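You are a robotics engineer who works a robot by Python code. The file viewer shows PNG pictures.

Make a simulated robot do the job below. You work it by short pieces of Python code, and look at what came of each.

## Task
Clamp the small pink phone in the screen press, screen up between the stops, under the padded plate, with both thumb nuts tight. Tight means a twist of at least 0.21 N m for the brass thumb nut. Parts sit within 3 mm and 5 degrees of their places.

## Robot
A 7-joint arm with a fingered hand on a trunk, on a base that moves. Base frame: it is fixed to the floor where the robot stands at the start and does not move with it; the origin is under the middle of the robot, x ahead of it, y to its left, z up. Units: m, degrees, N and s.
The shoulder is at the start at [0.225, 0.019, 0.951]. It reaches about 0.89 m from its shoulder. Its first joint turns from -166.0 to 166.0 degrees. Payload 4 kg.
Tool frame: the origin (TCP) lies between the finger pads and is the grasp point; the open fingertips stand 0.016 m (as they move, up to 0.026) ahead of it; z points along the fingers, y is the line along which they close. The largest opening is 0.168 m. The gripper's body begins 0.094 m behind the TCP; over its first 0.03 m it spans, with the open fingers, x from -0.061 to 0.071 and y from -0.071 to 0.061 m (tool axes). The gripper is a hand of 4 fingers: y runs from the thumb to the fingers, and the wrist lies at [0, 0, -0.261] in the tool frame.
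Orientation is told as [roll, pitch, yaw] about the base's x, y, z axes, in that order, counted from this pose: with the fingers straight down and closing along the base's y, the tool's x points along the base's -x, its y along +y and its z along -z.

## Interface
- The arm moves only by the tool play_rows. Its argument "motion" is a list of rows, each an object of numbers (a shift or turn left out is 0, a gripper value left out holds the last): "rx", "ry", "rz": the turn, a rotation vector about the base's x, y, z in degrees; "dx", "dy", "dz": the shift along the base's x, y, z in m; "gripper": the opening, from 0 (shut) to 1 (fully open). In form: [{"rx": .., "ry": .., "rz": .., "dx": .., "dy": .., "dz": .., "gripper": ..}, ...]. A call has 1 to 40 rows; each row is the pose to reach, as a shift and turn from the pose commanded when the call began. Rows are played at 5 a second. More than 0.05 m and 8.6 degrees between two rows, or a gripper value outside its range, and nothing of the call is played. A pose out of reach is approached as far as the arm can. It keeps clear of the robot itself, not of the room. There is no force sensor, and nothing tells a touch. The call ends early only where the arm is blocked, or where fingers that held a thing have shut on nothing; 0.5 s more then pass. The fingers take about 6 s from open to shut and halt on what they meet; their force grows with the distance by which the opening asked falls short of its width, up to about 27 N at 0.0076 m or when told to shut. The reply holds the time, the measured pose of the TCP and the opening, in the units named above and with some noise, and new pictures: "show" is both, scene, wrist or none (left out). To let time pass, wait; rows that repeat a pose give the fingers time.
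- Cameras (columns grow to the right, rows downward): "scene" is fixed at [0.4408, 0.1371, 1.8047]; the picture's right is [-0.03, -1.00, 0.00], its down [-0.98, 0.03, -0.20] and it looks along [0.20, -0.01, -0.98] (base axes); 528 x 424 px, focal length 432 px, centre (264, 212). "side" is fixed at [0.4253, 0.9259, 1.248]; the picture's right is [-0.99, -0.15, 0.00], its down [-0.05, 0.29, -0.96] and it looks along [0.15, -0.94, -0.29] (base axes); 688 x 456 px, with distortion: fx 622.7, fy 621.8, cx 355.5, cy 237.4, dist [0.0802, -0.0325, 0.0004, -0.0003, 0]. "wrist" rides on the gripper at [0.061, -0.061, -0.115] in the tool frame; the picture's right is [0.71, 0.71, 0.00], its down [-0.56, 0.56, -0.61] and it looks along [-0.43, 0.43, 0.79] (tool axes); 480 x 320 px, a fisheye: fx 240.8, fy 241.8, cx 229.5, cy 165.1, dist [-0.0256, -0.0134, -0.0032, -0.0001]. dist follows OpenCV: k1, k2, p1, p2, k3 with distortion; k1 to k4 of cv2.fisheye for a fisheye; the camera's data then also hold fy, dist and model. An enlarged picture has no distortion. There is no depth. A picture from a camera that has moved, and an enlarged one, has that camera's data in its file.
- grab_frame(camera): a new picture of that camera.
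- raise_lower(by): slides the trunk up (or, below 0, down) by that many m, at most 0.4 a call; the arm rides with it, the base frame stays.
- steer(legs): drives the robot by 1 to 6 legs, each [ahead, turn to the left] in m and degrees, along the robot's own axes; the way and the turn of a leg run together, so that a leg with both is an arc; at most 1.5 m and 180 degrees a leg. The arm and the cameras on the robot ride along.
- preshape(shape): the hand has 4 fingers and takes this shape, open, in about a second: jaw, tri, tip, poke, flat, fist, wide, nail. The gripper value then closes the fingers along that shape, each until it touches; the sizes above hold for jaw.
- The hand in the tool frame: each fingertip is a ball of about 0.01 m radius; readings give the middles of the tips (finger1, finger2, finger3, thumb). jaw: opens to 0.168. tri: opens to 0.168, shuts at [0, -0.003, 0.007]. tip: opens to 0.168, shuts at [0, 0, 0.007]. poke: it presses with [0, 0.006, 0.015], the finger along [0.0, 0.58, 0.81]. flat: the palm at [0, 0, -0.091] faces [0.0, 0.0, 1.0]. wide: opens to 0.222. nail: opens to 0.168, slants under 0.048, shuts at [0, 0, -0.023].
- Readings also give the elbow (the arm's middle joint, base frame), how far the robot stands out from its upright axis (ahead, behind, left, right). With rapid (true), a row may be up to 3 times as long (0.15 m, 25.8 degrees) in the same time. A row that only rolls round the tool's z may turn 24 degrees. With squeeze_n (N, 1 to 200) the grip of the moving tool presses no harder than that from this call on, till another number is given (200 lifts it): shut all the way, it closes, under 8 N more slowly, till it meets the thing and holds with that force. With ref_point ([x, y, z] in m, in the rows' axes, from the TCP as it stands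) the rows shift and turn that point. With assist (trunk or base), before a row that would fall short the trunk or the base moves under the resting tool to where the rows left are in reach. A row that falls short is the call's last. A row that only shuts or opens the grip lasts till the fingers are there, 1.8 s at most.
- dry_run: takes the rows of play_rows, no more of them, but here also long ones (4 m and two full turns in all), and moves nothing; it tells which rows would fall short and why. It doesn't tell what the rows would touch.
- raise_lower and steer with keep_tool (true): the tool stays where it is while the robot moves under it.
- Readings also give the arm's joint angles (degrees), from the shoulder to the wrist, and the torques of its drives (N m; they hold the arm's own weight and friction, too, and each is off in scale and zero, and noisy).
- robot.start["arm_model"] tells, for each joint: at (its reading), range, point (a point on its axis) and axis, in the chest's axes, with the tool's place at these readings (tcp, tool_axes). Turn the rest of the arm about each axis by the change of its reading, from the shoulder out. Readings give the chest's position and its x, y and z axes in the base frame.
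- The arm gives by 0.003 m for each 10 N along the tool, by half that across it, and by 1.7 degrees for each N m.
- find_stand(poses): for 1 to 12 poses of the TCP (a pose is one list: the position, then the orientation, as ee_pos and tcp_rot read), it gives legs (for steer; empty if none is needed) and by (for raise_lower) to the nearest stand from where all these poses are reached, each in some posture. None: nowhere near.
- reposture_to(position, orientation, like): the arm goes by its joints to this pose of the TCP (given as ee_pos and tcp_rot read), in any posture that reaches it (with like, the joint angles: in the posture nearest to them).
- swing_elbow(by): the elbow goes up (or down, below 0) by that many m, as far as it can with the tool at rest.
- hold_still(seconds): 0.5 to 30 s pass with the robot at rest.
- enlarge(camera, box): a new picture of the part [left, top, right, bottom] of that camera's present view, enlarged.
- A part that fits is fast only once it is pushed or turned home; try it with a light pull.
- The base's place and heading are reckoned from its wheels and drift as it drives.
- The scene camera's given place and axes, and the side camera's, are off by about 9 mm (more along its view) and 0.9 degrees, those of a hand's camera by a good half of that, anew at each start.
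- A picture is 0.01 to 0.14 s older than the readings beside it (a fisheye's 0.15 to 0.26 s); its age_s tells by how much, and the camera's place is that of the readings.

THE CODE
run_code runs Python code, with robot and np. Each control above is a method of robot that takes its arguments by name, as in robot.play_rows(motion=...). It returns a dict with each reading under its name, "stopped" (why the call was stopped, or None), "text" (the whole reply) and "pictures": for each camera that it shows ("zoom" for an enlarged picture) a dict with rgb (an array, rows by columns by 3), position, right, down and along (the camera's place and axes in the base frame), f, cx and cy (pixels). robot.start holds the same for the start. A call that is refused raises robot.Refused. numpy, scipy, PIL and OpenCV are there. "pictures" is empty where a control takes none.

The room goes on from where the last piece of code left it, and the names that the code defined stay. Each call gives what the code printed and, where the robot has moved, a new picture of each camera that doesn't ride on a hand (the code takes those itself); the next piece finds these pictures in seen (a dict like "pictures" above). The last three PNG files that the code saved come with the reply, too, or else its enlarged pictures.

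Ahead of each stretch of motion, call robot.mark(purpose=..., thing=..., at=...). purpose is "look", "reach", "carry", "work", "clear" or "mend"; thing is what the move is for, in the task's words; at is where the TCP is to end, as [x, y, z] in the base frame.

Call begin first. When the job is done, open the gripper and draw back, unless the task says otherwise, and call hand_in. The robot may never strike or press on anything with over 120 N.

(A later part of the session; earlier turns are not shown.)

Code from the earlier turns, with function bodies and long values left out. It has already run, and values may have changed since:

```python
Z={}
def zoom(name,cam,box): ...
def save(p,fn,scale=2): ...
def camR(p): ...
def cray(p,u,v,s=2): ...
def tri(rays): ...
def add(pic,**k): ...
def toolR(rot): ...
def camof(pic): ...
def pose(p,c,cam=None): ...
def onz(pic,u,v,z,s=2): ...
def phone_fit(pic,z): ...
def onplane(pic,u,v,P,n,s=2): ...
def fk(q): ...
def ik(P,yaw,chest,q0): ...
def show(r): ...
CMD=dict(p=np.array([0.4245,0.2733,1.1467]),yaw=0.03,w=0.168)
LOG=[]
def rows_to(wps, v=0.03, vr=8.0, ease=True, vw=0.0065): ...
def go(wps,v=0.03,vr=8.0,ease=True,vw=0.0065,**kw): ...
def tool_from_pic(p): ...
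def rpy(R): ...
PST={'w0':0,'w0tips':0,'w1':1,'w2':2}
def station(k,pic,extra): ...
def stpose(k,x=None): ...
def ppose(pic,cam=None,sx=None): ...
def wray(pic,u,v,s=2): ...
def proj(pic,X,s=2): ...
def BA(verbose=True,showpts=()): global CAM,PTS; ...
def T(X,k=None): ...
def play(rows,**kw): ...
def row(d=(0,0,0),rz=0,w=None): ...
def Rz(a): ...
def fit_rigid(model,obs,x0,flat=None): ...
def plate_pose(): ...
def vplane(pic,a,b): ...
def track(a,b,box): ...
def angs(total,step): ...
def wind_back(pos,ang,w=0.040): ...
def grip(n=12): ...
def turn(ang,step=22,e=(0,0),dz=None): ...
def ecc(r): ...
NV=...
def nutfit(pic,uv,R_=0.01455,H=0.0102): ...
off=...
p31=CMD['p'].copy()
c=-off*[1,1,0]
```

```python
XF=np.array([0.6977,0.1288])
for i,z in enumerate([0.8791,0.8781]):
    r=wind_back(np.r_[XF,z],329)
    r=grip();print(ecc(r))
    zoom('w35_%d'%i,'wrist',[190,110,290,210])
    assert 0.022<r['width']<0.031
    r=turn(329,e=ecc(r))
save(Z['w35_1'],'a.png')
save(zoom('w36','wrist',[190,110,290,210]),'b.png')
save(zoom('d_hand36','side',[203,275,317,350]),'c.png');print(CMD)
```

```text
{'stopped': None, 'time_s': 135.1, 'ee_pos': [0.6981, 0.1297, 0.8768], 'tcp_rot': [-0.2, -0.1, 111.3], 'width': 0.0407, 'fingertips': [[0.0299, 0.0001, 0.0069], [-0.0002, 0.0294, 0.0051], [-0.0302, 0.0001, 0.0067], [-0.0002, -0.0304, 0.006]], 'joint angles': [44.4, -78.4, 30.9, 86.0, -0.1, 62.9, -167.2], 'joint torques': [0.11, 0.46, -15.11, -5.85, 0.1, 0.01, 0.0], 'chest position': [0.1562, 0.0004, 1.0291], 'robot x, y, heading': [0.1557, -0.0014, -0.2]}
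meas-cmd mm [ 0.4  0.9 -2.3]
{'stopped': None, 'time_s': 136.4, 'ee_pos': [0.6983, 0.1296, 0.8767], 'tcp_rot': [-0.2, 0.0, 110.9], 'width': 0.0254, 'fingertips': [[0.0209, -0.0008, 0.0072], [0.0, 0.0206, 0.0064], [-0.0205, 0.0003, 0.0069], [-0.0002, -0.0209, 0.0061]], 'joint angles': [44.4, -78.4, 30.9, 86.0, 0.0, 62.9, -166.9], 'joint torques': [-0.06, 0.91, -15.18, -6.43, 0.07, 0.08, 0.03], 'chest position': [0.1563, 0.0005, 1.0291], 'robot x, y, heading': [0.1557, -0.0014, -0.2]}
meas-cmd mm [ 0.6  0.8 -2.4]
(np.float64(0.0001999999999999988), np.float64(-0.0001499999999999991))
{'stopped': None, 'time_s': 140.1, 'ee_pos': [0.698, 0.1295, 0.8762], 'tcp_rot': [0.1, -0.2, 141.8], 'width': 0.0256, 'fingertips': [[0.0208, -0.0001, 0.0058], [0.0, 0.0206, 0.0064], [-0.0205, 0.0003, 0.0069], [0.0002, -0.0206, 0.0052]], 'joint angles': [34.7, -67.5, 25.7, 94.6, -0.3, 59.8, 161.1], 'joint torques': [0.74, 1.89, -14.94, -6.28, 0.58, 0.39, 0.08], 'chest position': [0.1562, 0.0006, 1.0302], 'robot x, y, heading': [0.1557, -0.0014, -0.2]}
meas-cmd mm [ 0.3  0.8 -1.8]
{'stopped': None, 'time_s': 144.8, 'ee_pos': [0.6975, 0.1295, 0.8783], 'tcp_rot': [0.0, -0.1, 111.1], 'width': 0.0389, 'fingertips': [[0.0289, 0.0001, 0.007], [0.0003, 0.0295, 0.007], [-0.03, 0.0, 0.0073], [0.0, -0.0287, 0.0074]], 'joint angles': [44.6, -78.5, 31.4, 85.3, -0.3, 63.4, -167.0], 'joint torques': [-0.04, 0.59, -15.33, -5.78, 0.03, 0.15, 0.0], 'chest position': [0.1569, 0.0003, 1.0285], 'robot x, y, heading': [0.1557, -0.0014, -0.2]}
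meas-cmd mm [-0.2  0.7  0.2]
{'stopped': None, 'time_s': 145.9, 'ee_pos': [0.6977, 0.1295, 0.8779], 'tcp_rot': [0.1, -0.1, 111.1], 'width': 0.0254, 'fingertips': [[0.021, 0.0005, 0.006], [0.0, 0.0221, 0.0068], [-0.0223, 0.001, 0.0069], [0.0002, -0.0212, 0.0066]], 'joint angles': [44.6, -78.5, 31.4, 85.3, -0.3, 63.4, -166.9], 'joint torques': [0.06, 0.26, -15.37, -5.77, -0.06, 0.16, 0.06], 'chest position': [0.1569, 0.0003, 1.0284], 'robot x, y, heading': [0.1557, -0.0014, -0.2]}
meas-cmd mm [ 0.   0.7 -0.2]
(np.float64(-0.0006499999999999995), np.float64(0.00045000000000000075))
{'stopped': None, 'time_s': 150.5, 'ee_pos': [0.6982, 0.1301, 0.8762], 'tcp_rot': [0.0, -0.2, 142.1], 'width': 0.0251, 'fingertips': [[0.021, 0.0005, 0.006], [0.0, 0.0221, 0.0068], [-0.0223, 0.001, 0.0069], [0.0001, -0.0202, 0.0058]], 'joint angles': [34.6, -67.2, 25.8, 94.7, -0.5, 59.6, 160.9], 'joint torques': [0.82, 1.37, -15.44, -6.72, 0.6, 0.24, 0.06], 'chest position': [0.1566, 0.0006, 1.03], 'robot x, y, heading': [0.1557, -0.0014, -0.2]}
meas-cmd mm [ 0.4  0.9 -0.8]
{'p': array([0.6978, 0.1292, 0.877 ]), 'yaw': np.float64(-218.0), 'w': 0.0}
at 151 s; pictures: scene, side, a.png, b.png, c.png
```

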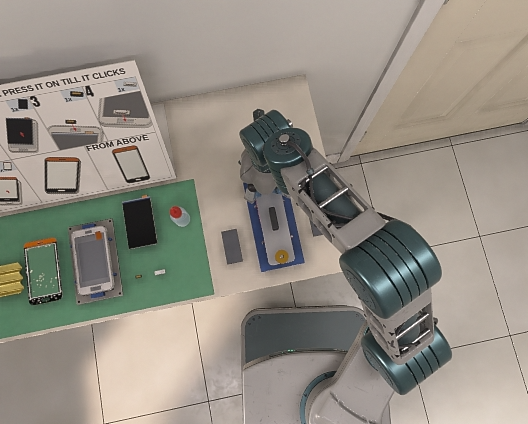

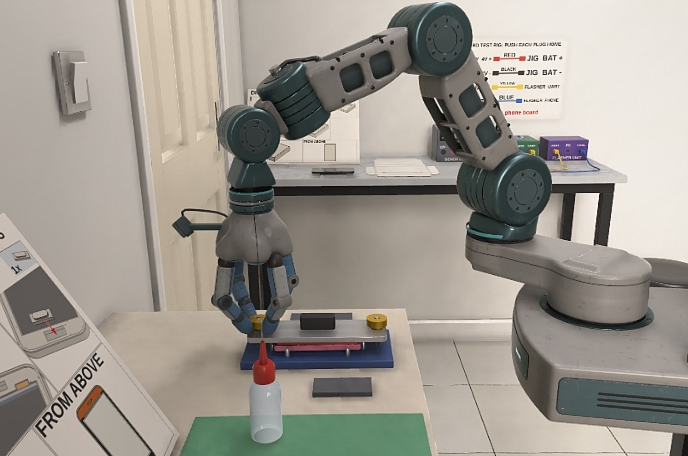

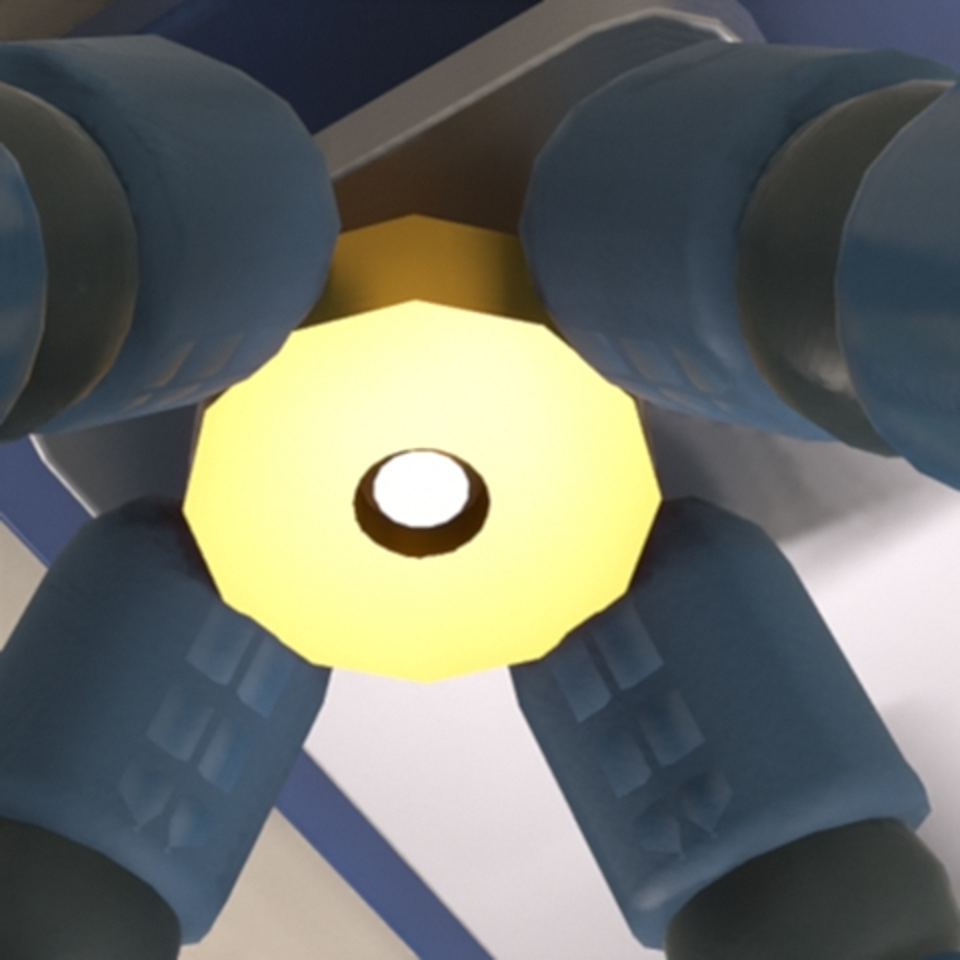

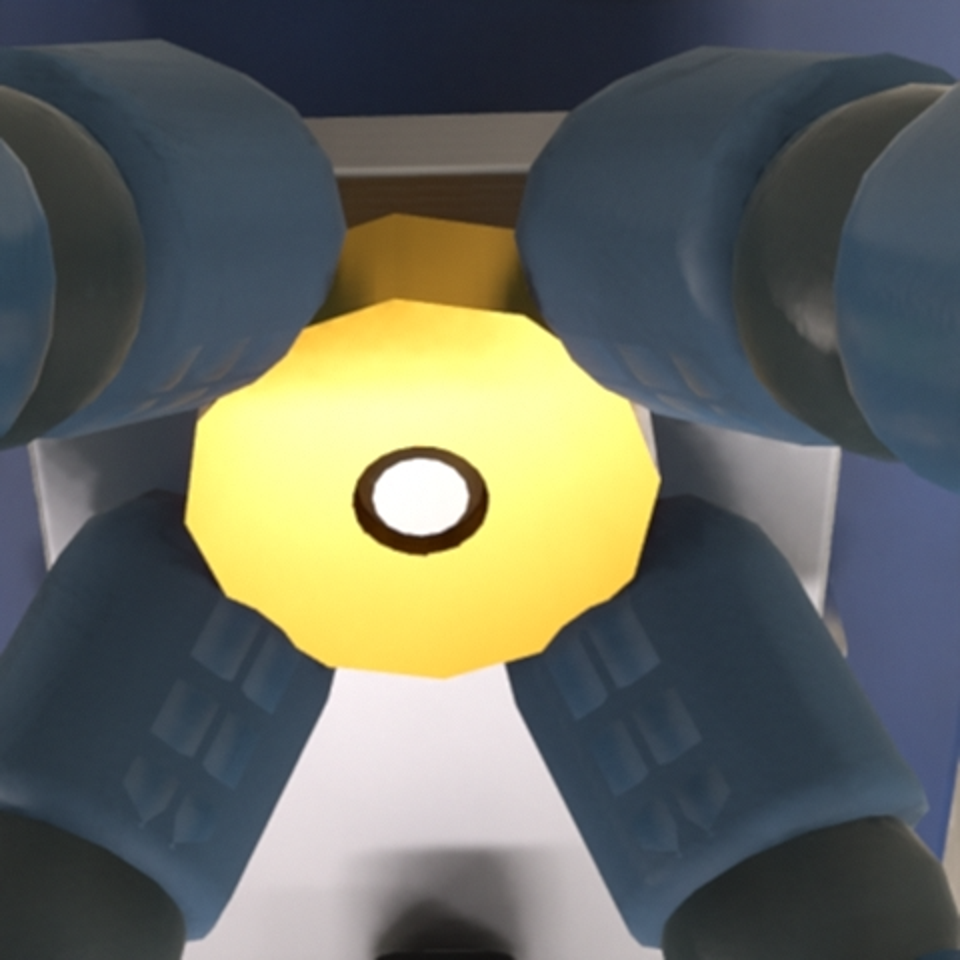

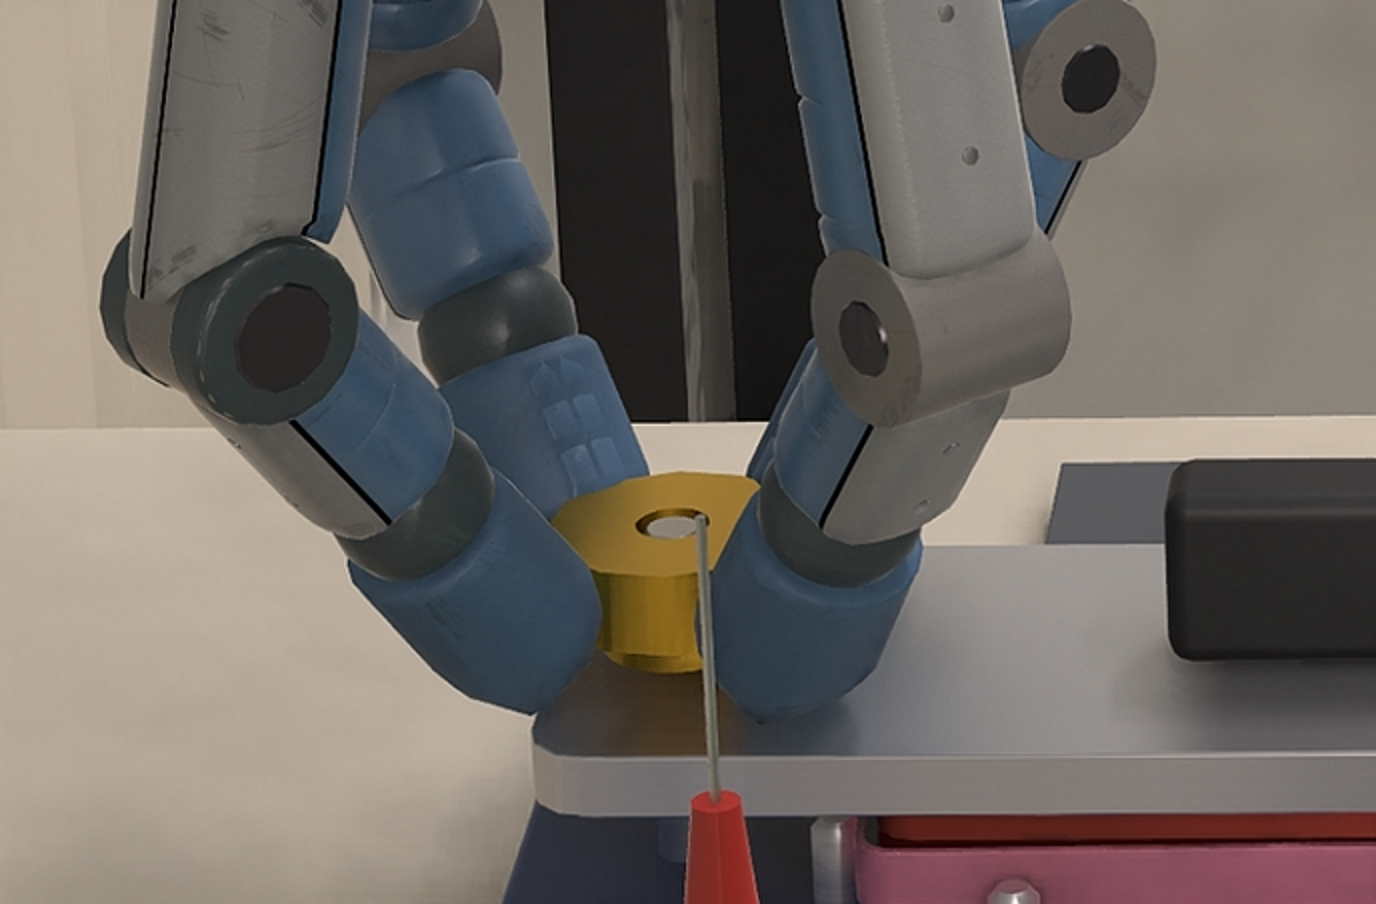

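```python
r=wind_back(np.r_[XF,0.8767],306)
r=play([row(w=0),row(w=0)],squeeze_n=12);print(ecc(r))
save(zoom('w37a','wrist',[190,110,290,210]),'a.png')
assert 0.022<r['width']<0.031
r=turn(275,e=ecc(r),dz=-0.0007)
save(zoom('w37','wrist',[190,110,290,210]),'b.png')
save(zoom('d_hand37','side',[203,275,317,350]),'c.png');print(CMD)
```

```text
{'stopped': None, 'time_s': 155.5, 'ee_pos': [0.6983, 0.13, 0.8759], 'tcp_rot': [0.1, -0.1, 88.1], 'width': 0.0402, 'fingertips': [[0.03, -0.0005, 0.0075], [-0.0005, 0.0293, 0.0073], [-0.03, -0.0003, 0.0067], [0.0, -0.0293, 0.0077]], 'joint angles': [44.8, -78.6, 31.6, 85.4, -0.4, 62.9, -143.9], 'joint torques': [-0.36, 0.38, -15.14, -5.79, 0.04, 0.01, 0.07], 'chest position': [0.1564, 0.0003, 1.0299], 'robot x, y, heading': [0.1557, -0.0014, -0.2]}
meas-cmd mm [ 0.6  1.2 -0.8]
{'stopped': None, 'time_s': 156.9, 'ee_pos': [0.6976, 0.1285, 0.8759], 'tcp_rot': [0.1, -0.1, 88.0], 'width': 0.024, 'fingertips': [[0.0201, 0.0002, 0.0057], [0.0003, 0.0217, 0.0066], [-0.0203, 0.0, 0.0061], [0.0002, -0.0202, 0.0061]], 'joint angles': [44.8, -78.6, 31.7, 85.5, -0.5, 62.9, -143.8], 'joint torques': [-0.14, 0.46, -15.79, -6.28, 0.11, 0.09, 0.02], 'chest position': [0.1564, 0.0004, 1.0299], 'robot x, y, heading': [0.1557, -0.0014, -0.2]}
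meas-cmd mm [-0.1 -0.3 -0.8]
(np.float64(-9.99999999999994e-05), np.float64(0.0007500000000000007))
{'stopped': None, 'time_s': 160.1, 'ee_pos': [0.6972, 0.1308, 0.8742], 'tcp_rot': [0.1, 0.1, 172.8], 'width': 0.0239, 'fingertips': [[0.0201, 0.0002, 0.0057], [-0.0005, 0.0209, 0.0064], [-0.0203, 0.0, 0.0061], [0.0002, -0.0202, 0.0061]], 'joint angles': [37.6, -71.1, 27.5, 92.1, 0.2, 60.4, 130.5], 'joint torques': [-0.52, -0.13, -14.6, -4.99, -0.41, 0.53, 0.12], 'chest position': [0.1566, 0.0002, 1.0295], 'robot x, y, heading': [0.1557, -0.0014, -0.2]}
meas-cmd mm [ 0.1  1.1 -1.8]
{'p': array([0.6971, 0.1297, 0.876 ]), 'yaw': np.float64(-187.0), 'w': 0.0}
at 160 s; pictures: scene, side, a.png, b.png, c.png
```

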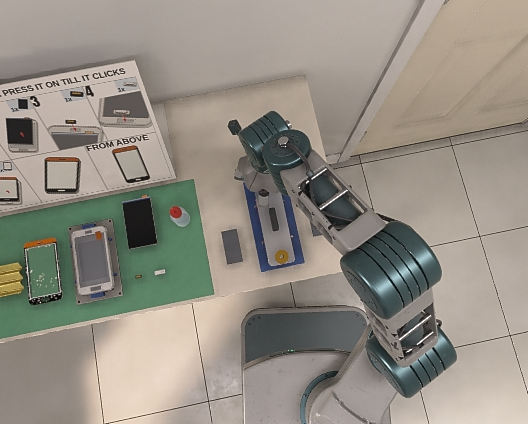

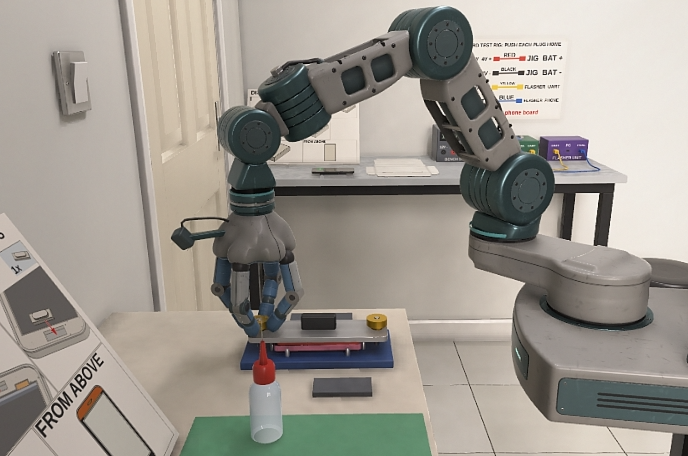

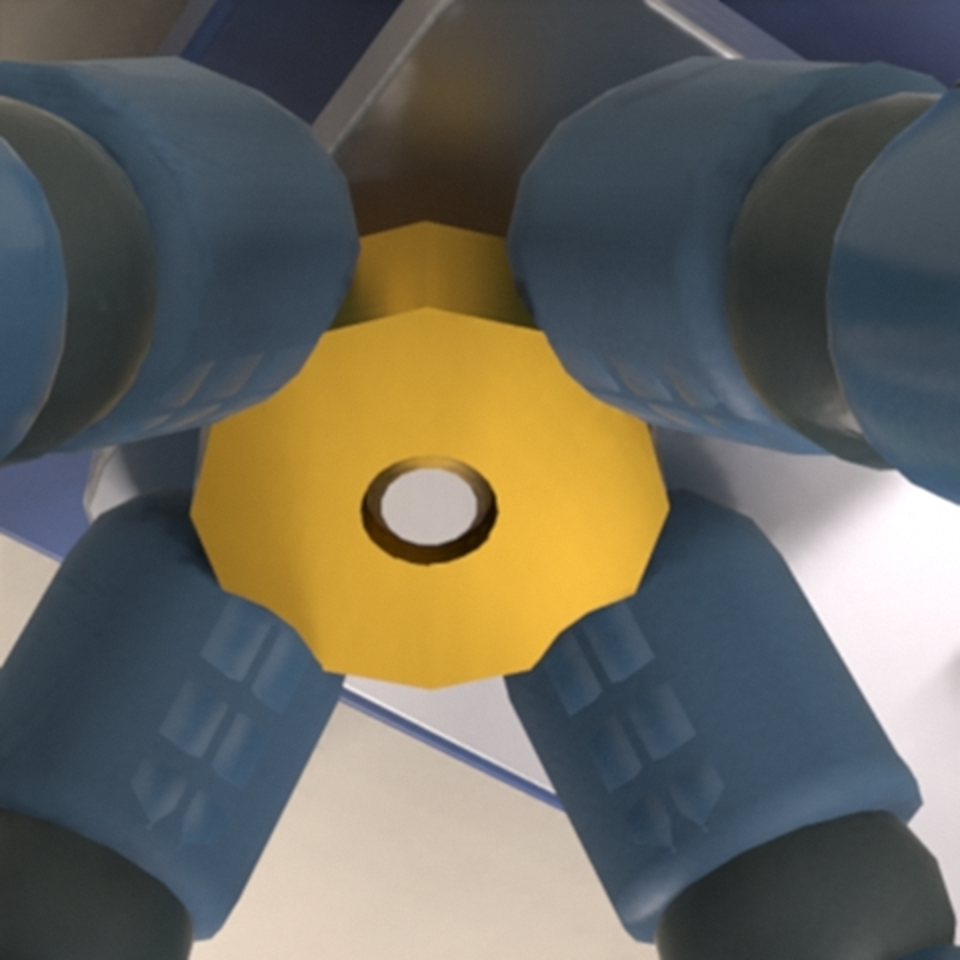

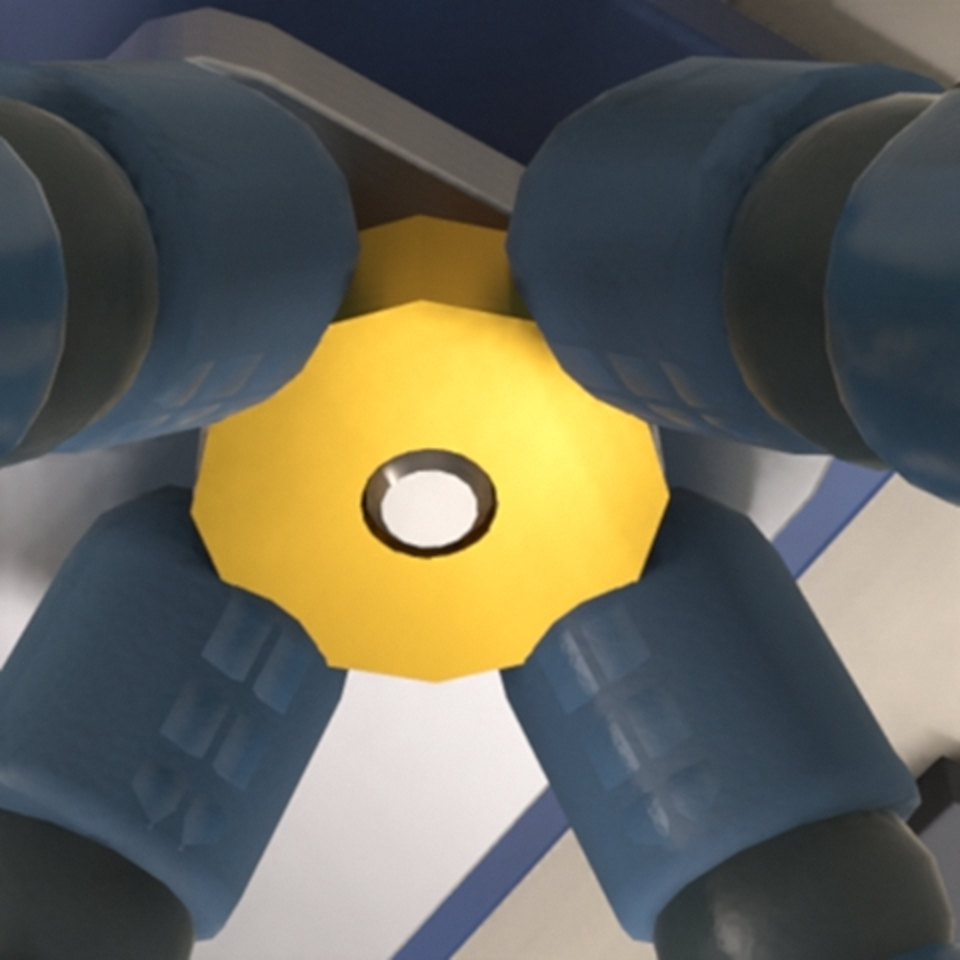

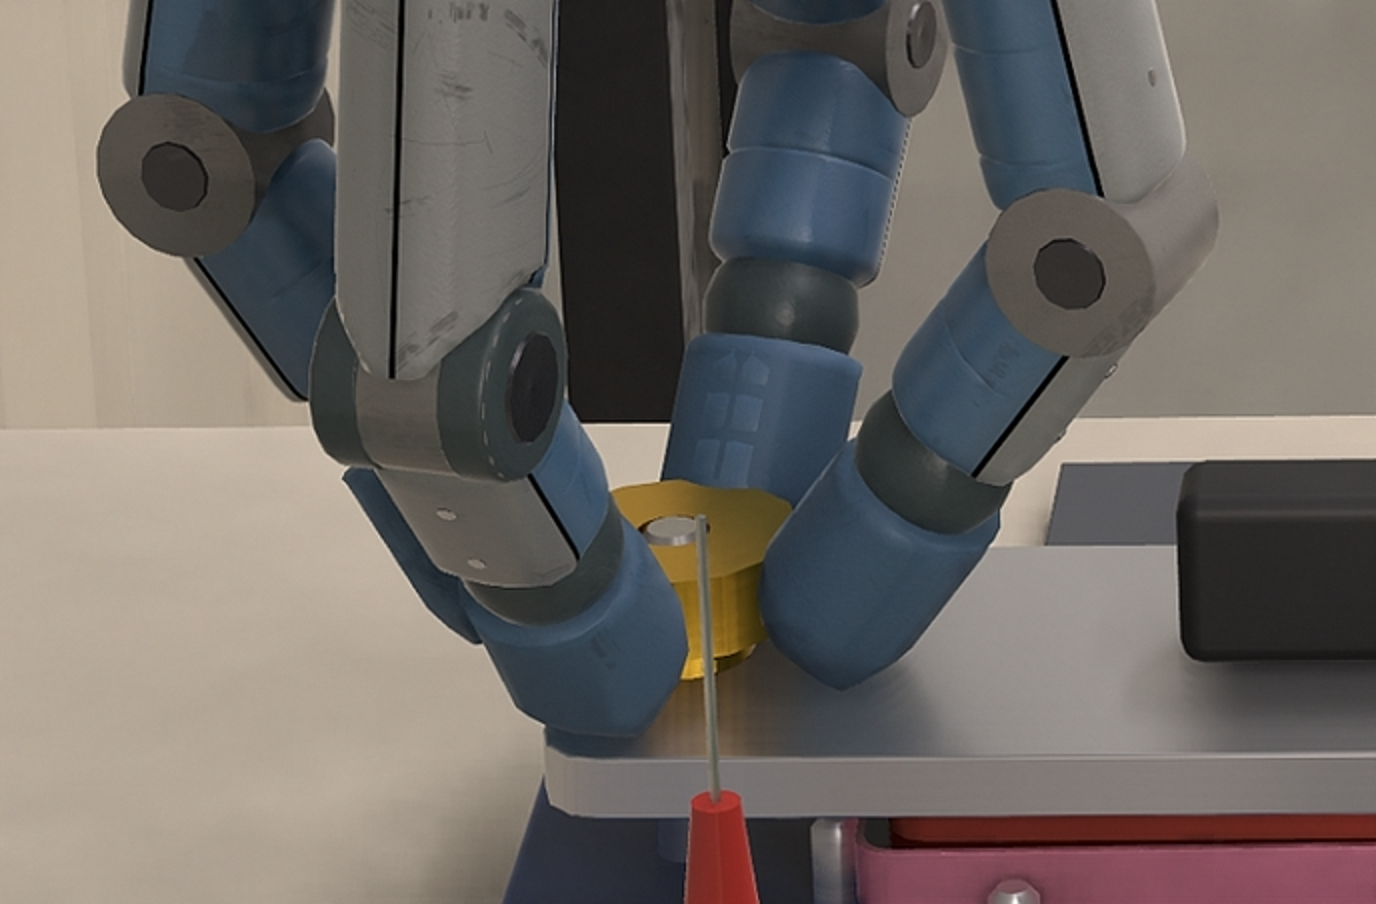

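```python
T0=np.mean([l[1]['joint torques'][6] for l in LOG[:-1]]);print(T0,np.std([l[1]['joint torques'][6] for l in LOG[:-1]]))
for i in range(2):
    r=turn(15,10,e=ecc(r),dz=0)
    save(zoom('w38_%d'%i,'wrist',[190,110,290,210]),'ab'[i]+'.png')
    print('twist',r['joint torques'][6]-T0)
    if r['joint torques'][6]-T0>0.28: break
save(zoom('d_all38','side',[235,270,405,385]),'c.png')
```

```text
0.037500000000000006 0.02807099515925236
{'stopped': None, 'time_s': 161.1, 'ee_pos': [0.6972, 0.1307, 0.8741], 'tcp_rot': [0.1, 0.0, 157.8], 'width': 0.0239, 'fingertips': [[0.0201, 0.0002, 0.0057], [-0.0005, 0.0209, 0.0064], [-0.0203, 0.0, 0.0061], [0.0002, -0.0202, 0.0061]], 'joint angles': [36.6, -69.8, 27.0, 92.8, 0.1, 60.3, 145.4], 'joint torques': [-1.84, -0.26, -13.76, -5.13, -0.62, 0.38, 0.14], 'chest position': [0.1566, 0.0002, 1.0295], 'robot x, y, heading': [0.1557, -0.0014, -0.2]}
meas-cmd mm [-0.   1.1 -1.9]
twist 0.10250000000000001
{'stopped': None, 'time_s': 162.1, 'ee_pos': [0.6973, 0.1306, 0.8741], 'tcp_rot': [0.3, -0.2, 142.7], 'width': 0.0239, 'fingertips': [[0.0201, 0.0002, 0.0057], [-0.0005, 0.0209, 0.0064], [-0.0203, 0.0, 0.0061], [0.0002, -0.0202, 0.0061]], 'joint angles': [35.5, -68.4, 26.5, 93.6, -0.1, 60.1, 160.3], 'joint torques': [-1.08, -0.11, -13.43, -5.31, -0.31, 0.65, 0.16], 'chest position': [0.1566, 0.0004, 1.0295], 'robot x, y, heading': [0.1557, -0.0014, -0.2]}
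meas-cmd mm [ 0.   1.1 -1.9]
twist 0.1225
at 162 s; pictures: scene, side, a.png, b.png, c.png
```

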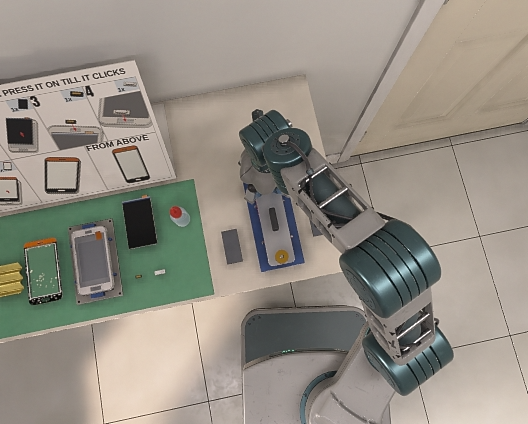

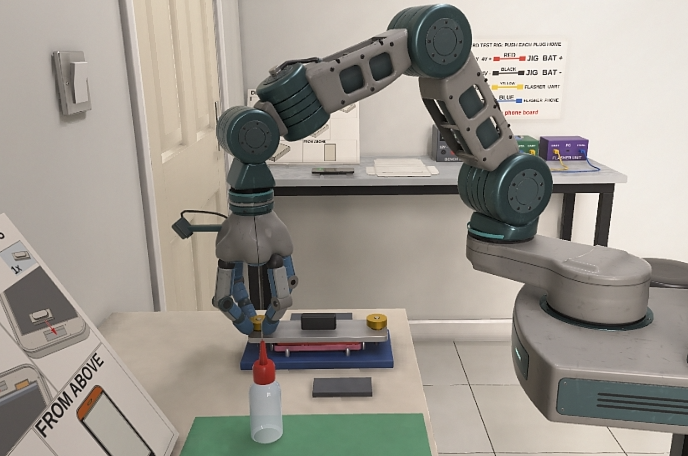

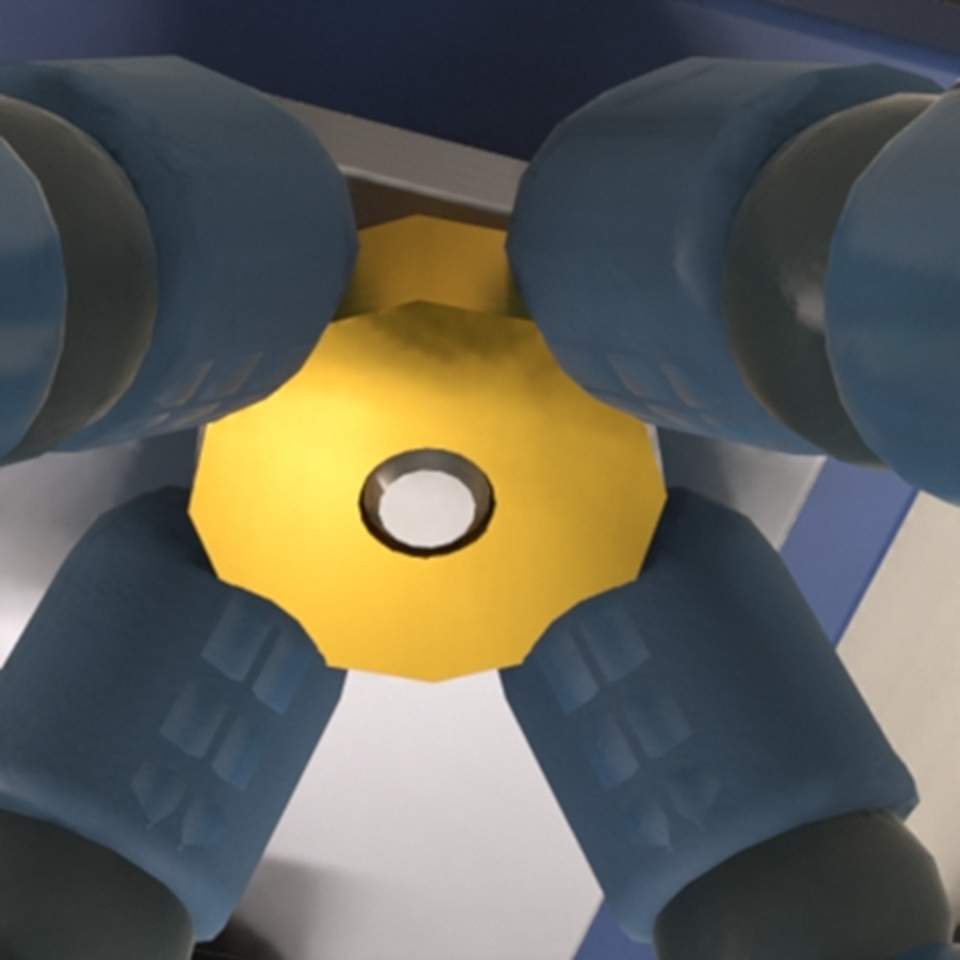

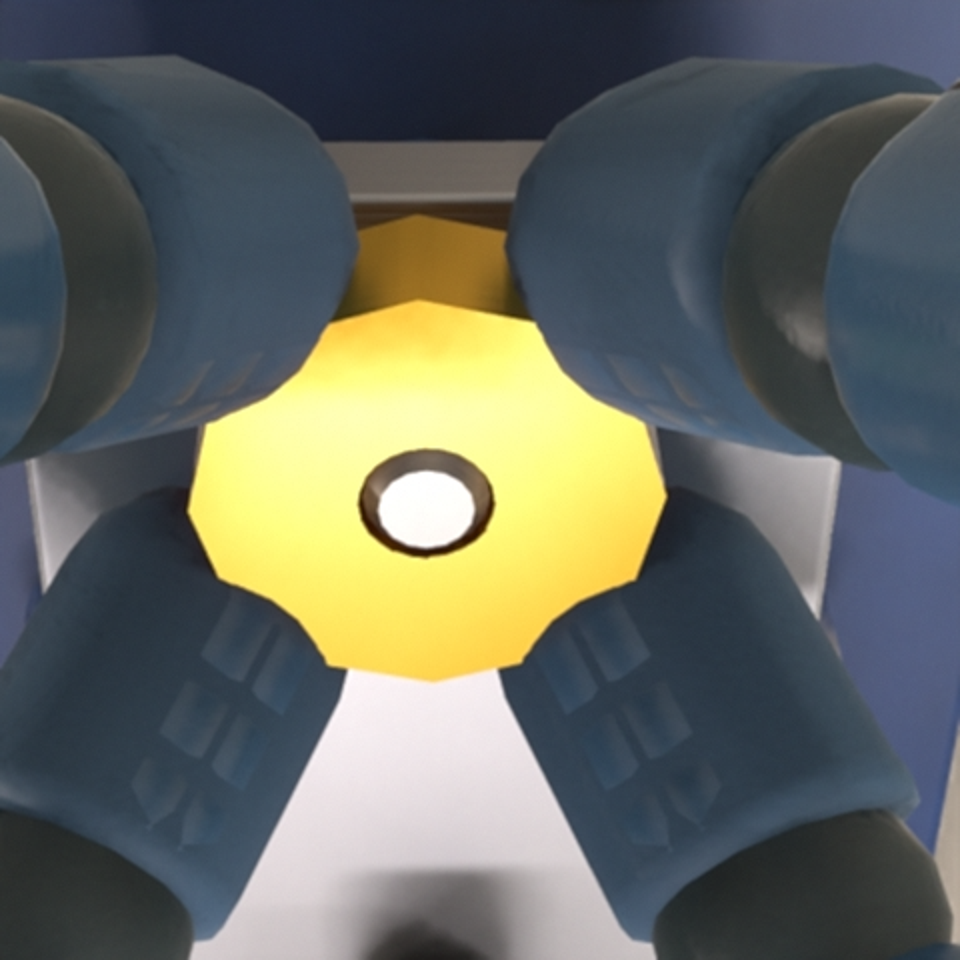

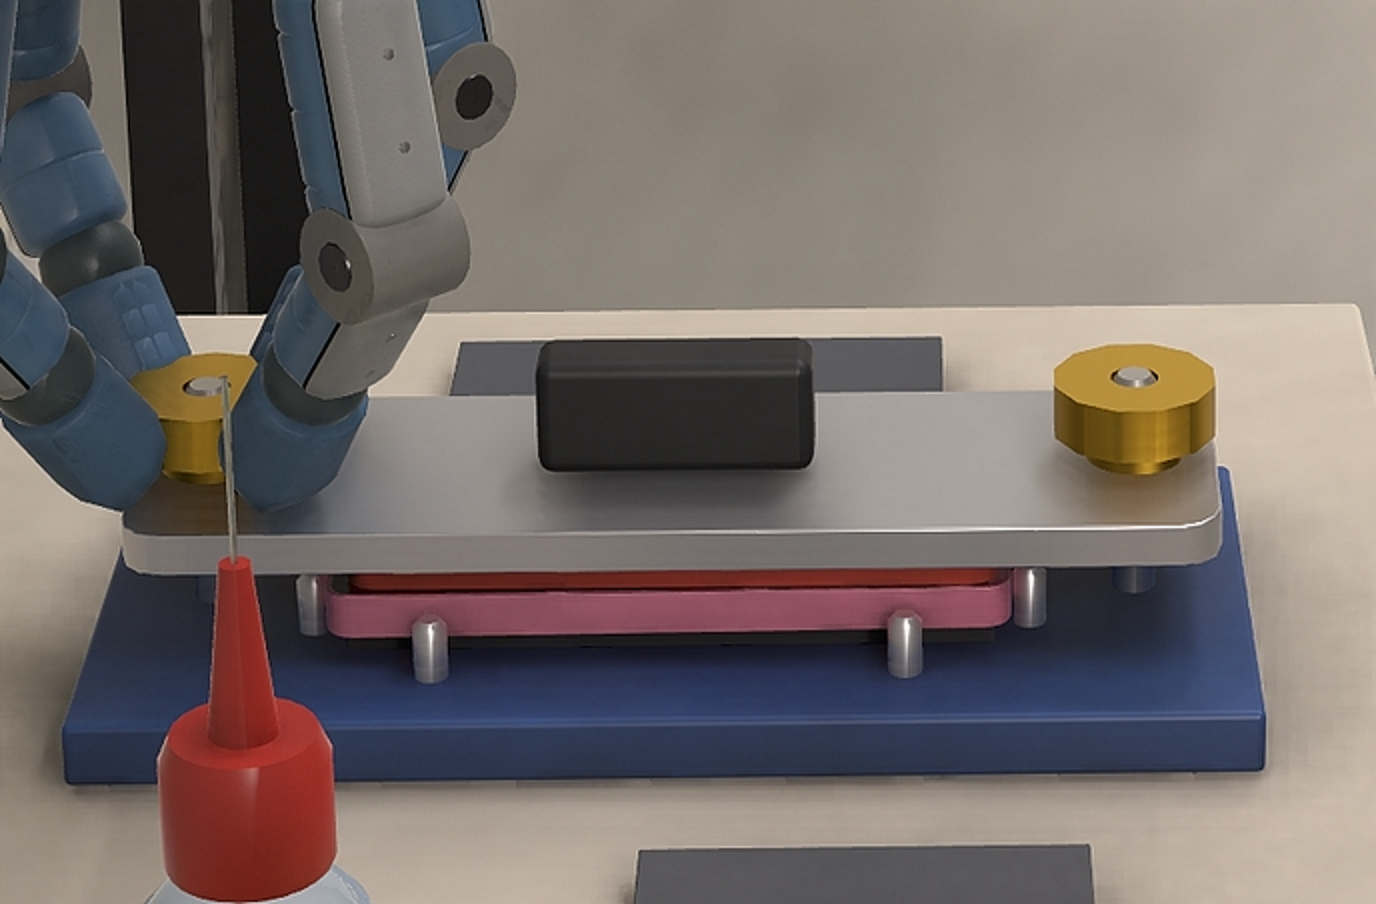

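```python
XF=np.array([0.6977,0.1291])
r=wind_back(np.r_[XF,0.8762],242)
r=play([row(w=0),row(w=0)],squeeze_n=18);print(ecc(r))
save(zoom('w39a','wrist',[190,110,290,210]),'a.png')
tot=0
for a in(35,25,25):
    r=turn(a,13,e=ecc(r),dz=0);tot+=a
    tw=r['joint torques'][6]-T0;print('TWIST',tot,round(tw,3))
    if tw>0.28: break
save(zoom('w39','wrist',[190,110,290,210]),'b.png')
save(zoom('d_all39','side',[235,270,405,385]),'c.png')
```

```text
{'stopped': None, 'time_s': 165.9, 'ee_pos': [0.6981, 0.1298, 0.8754], 'tcp_rot': [0.2, -0.2, 25.4], 'width': 0.0412, 'fingertips': [[0.0294, -0.0001, 0.0055], [0.0008, 0.0304, 0.0071], [-0.0294, -0.0008, 0.0058], [-0.0001, -0.0301, 0.0073]], 'joint angles': [41.8, -75.3, 29.7, 88.5, -0.4, 61.6, -81.4], 'joint torques': [-0.97, 0.67, -14.63, -6.11, -0.08, 0.22, 0.01], 'chest position': [0.1563, 0.0003, 1.0299], 'robot x, y, heading': [0.1557, -0.0014, -0.2]}
meas-cmd mm [ 0.4  0.7 -0.8]
{'stopped': None, 'time_s': 167.6, 'ee_pos': [0.6982, 0.1297, 0.8749], 'tcp_rot': [0.3, -0.2, 25.2], 'width': 0.0261, 'fingertips': [[0.0218, 0.0005, 0.006], [0.0001, 0.0214, 0.0074], [-0.0215, 0.0008, 0.006], [-0.0007, -0.021, 0.0061]], 'joint angles': [41.7, -75.3, 29.8, 88.5, -0.5, 61.6, -81.2], 'joint torques': [-0.51, 0.15, -15.01, -6.04, -0.18, 0.14, 0.01], 'chest position': [0.1564, 0.0003, 1.0299], 'robot x, y, heading': [0.1557, -0.0014, -0.2]}
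meas-cmd mm [ 0.5  0.6 -1.3]
(np.float64(0.00015000000000000083), np.float64(0.0001999999999999988))
{'stopped': None, 'time_s': 169.2, 'ee_pos': [0.6978, 0.1294, 0.876], 'tcp_rot': [0.1, 0.0, -10.0], 'width': 0.0263, 'fingertips': [[0.0218, 0.0005, 0.006], [0.0001, 0.0219, 0.0057], [-0.0215, 0.0008, 0.006], [-0.0007, -0.021, 0.0061]], 'joint angles': [42.6, -76.3, 30.3, 87.7, -0.2, 62.0, -46.1], 'joint torques': [-0.56, -0.14, -15.74, -6.5, -0.2, 0.2, 0.02], 'chest position': [0.1565, 0.0003, 1.03], 'robot x, y, heading': [0.1557, -0.0014, -0.2]}
meas-cmd mm [ 0.2  0.4 -0.2]
TWIST 35 -0.018
{'stopped': None, 'time_s': 170.2, 'ee_pos': [0.6975, 0.1294, 0.8759], 'tcp_rot': [0.1, 0.1, -35.2], 'width': 0.0263, 'fingertips': [[0.0218, 0.0005, 0.006], [0.0001, 0.0219, 0.0057], [-0.0215, 0.0008, 0.006], [-0.0007, -0.021, 0.0061]], 'joint angles': [41.3, -74.8, 29.4, 89.1, -0.3, 61.4, -21.0], 'joint torques': [-1.86, 0.16, -16.5, -7.25, -0.32, -0.46, 0.11], 'chest position': [0.1564, 0.0002, 1.03], 'robot x, y, heading': [0.1557, -0.0014, -0.2]}
meas-cmd mm [ 0.1  0.4 -0.3]
TWIST 60 0.072
{'stopped': None, 'time_s': 171.1, 'ee_pos': [0.6989, 0.1286, 0.8759], 'tcp_rot': [0.1, 0.0, -60.2], 'width': 0.0264, 'fingertips': [[0.0218, 0.0005, 0.006], [0.0001, 0.0219, 0.0057], [-0.0215, 0.0008, 0.006], [-0.0007, -0.021, 0.0061]], 'joint angles': [39.8, -73.3, 28.5, 90.6, -0.2, 60.8, 4.0], 'joint torques': [-2.01, 0.15, -16.2, -7.15, -0.23, -0.59, 0.06], 'chest position': [0.1564, 0.0001, 1.03], 'robot x, y, heading': [0.1557, -0.0014, -0.2]}
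meas-cmd mm [ 1.7 -0.5 -0.3]
TWIST 85 0.022
at 171 s; pictures: scene, side, a.png, b.png, c.png
```

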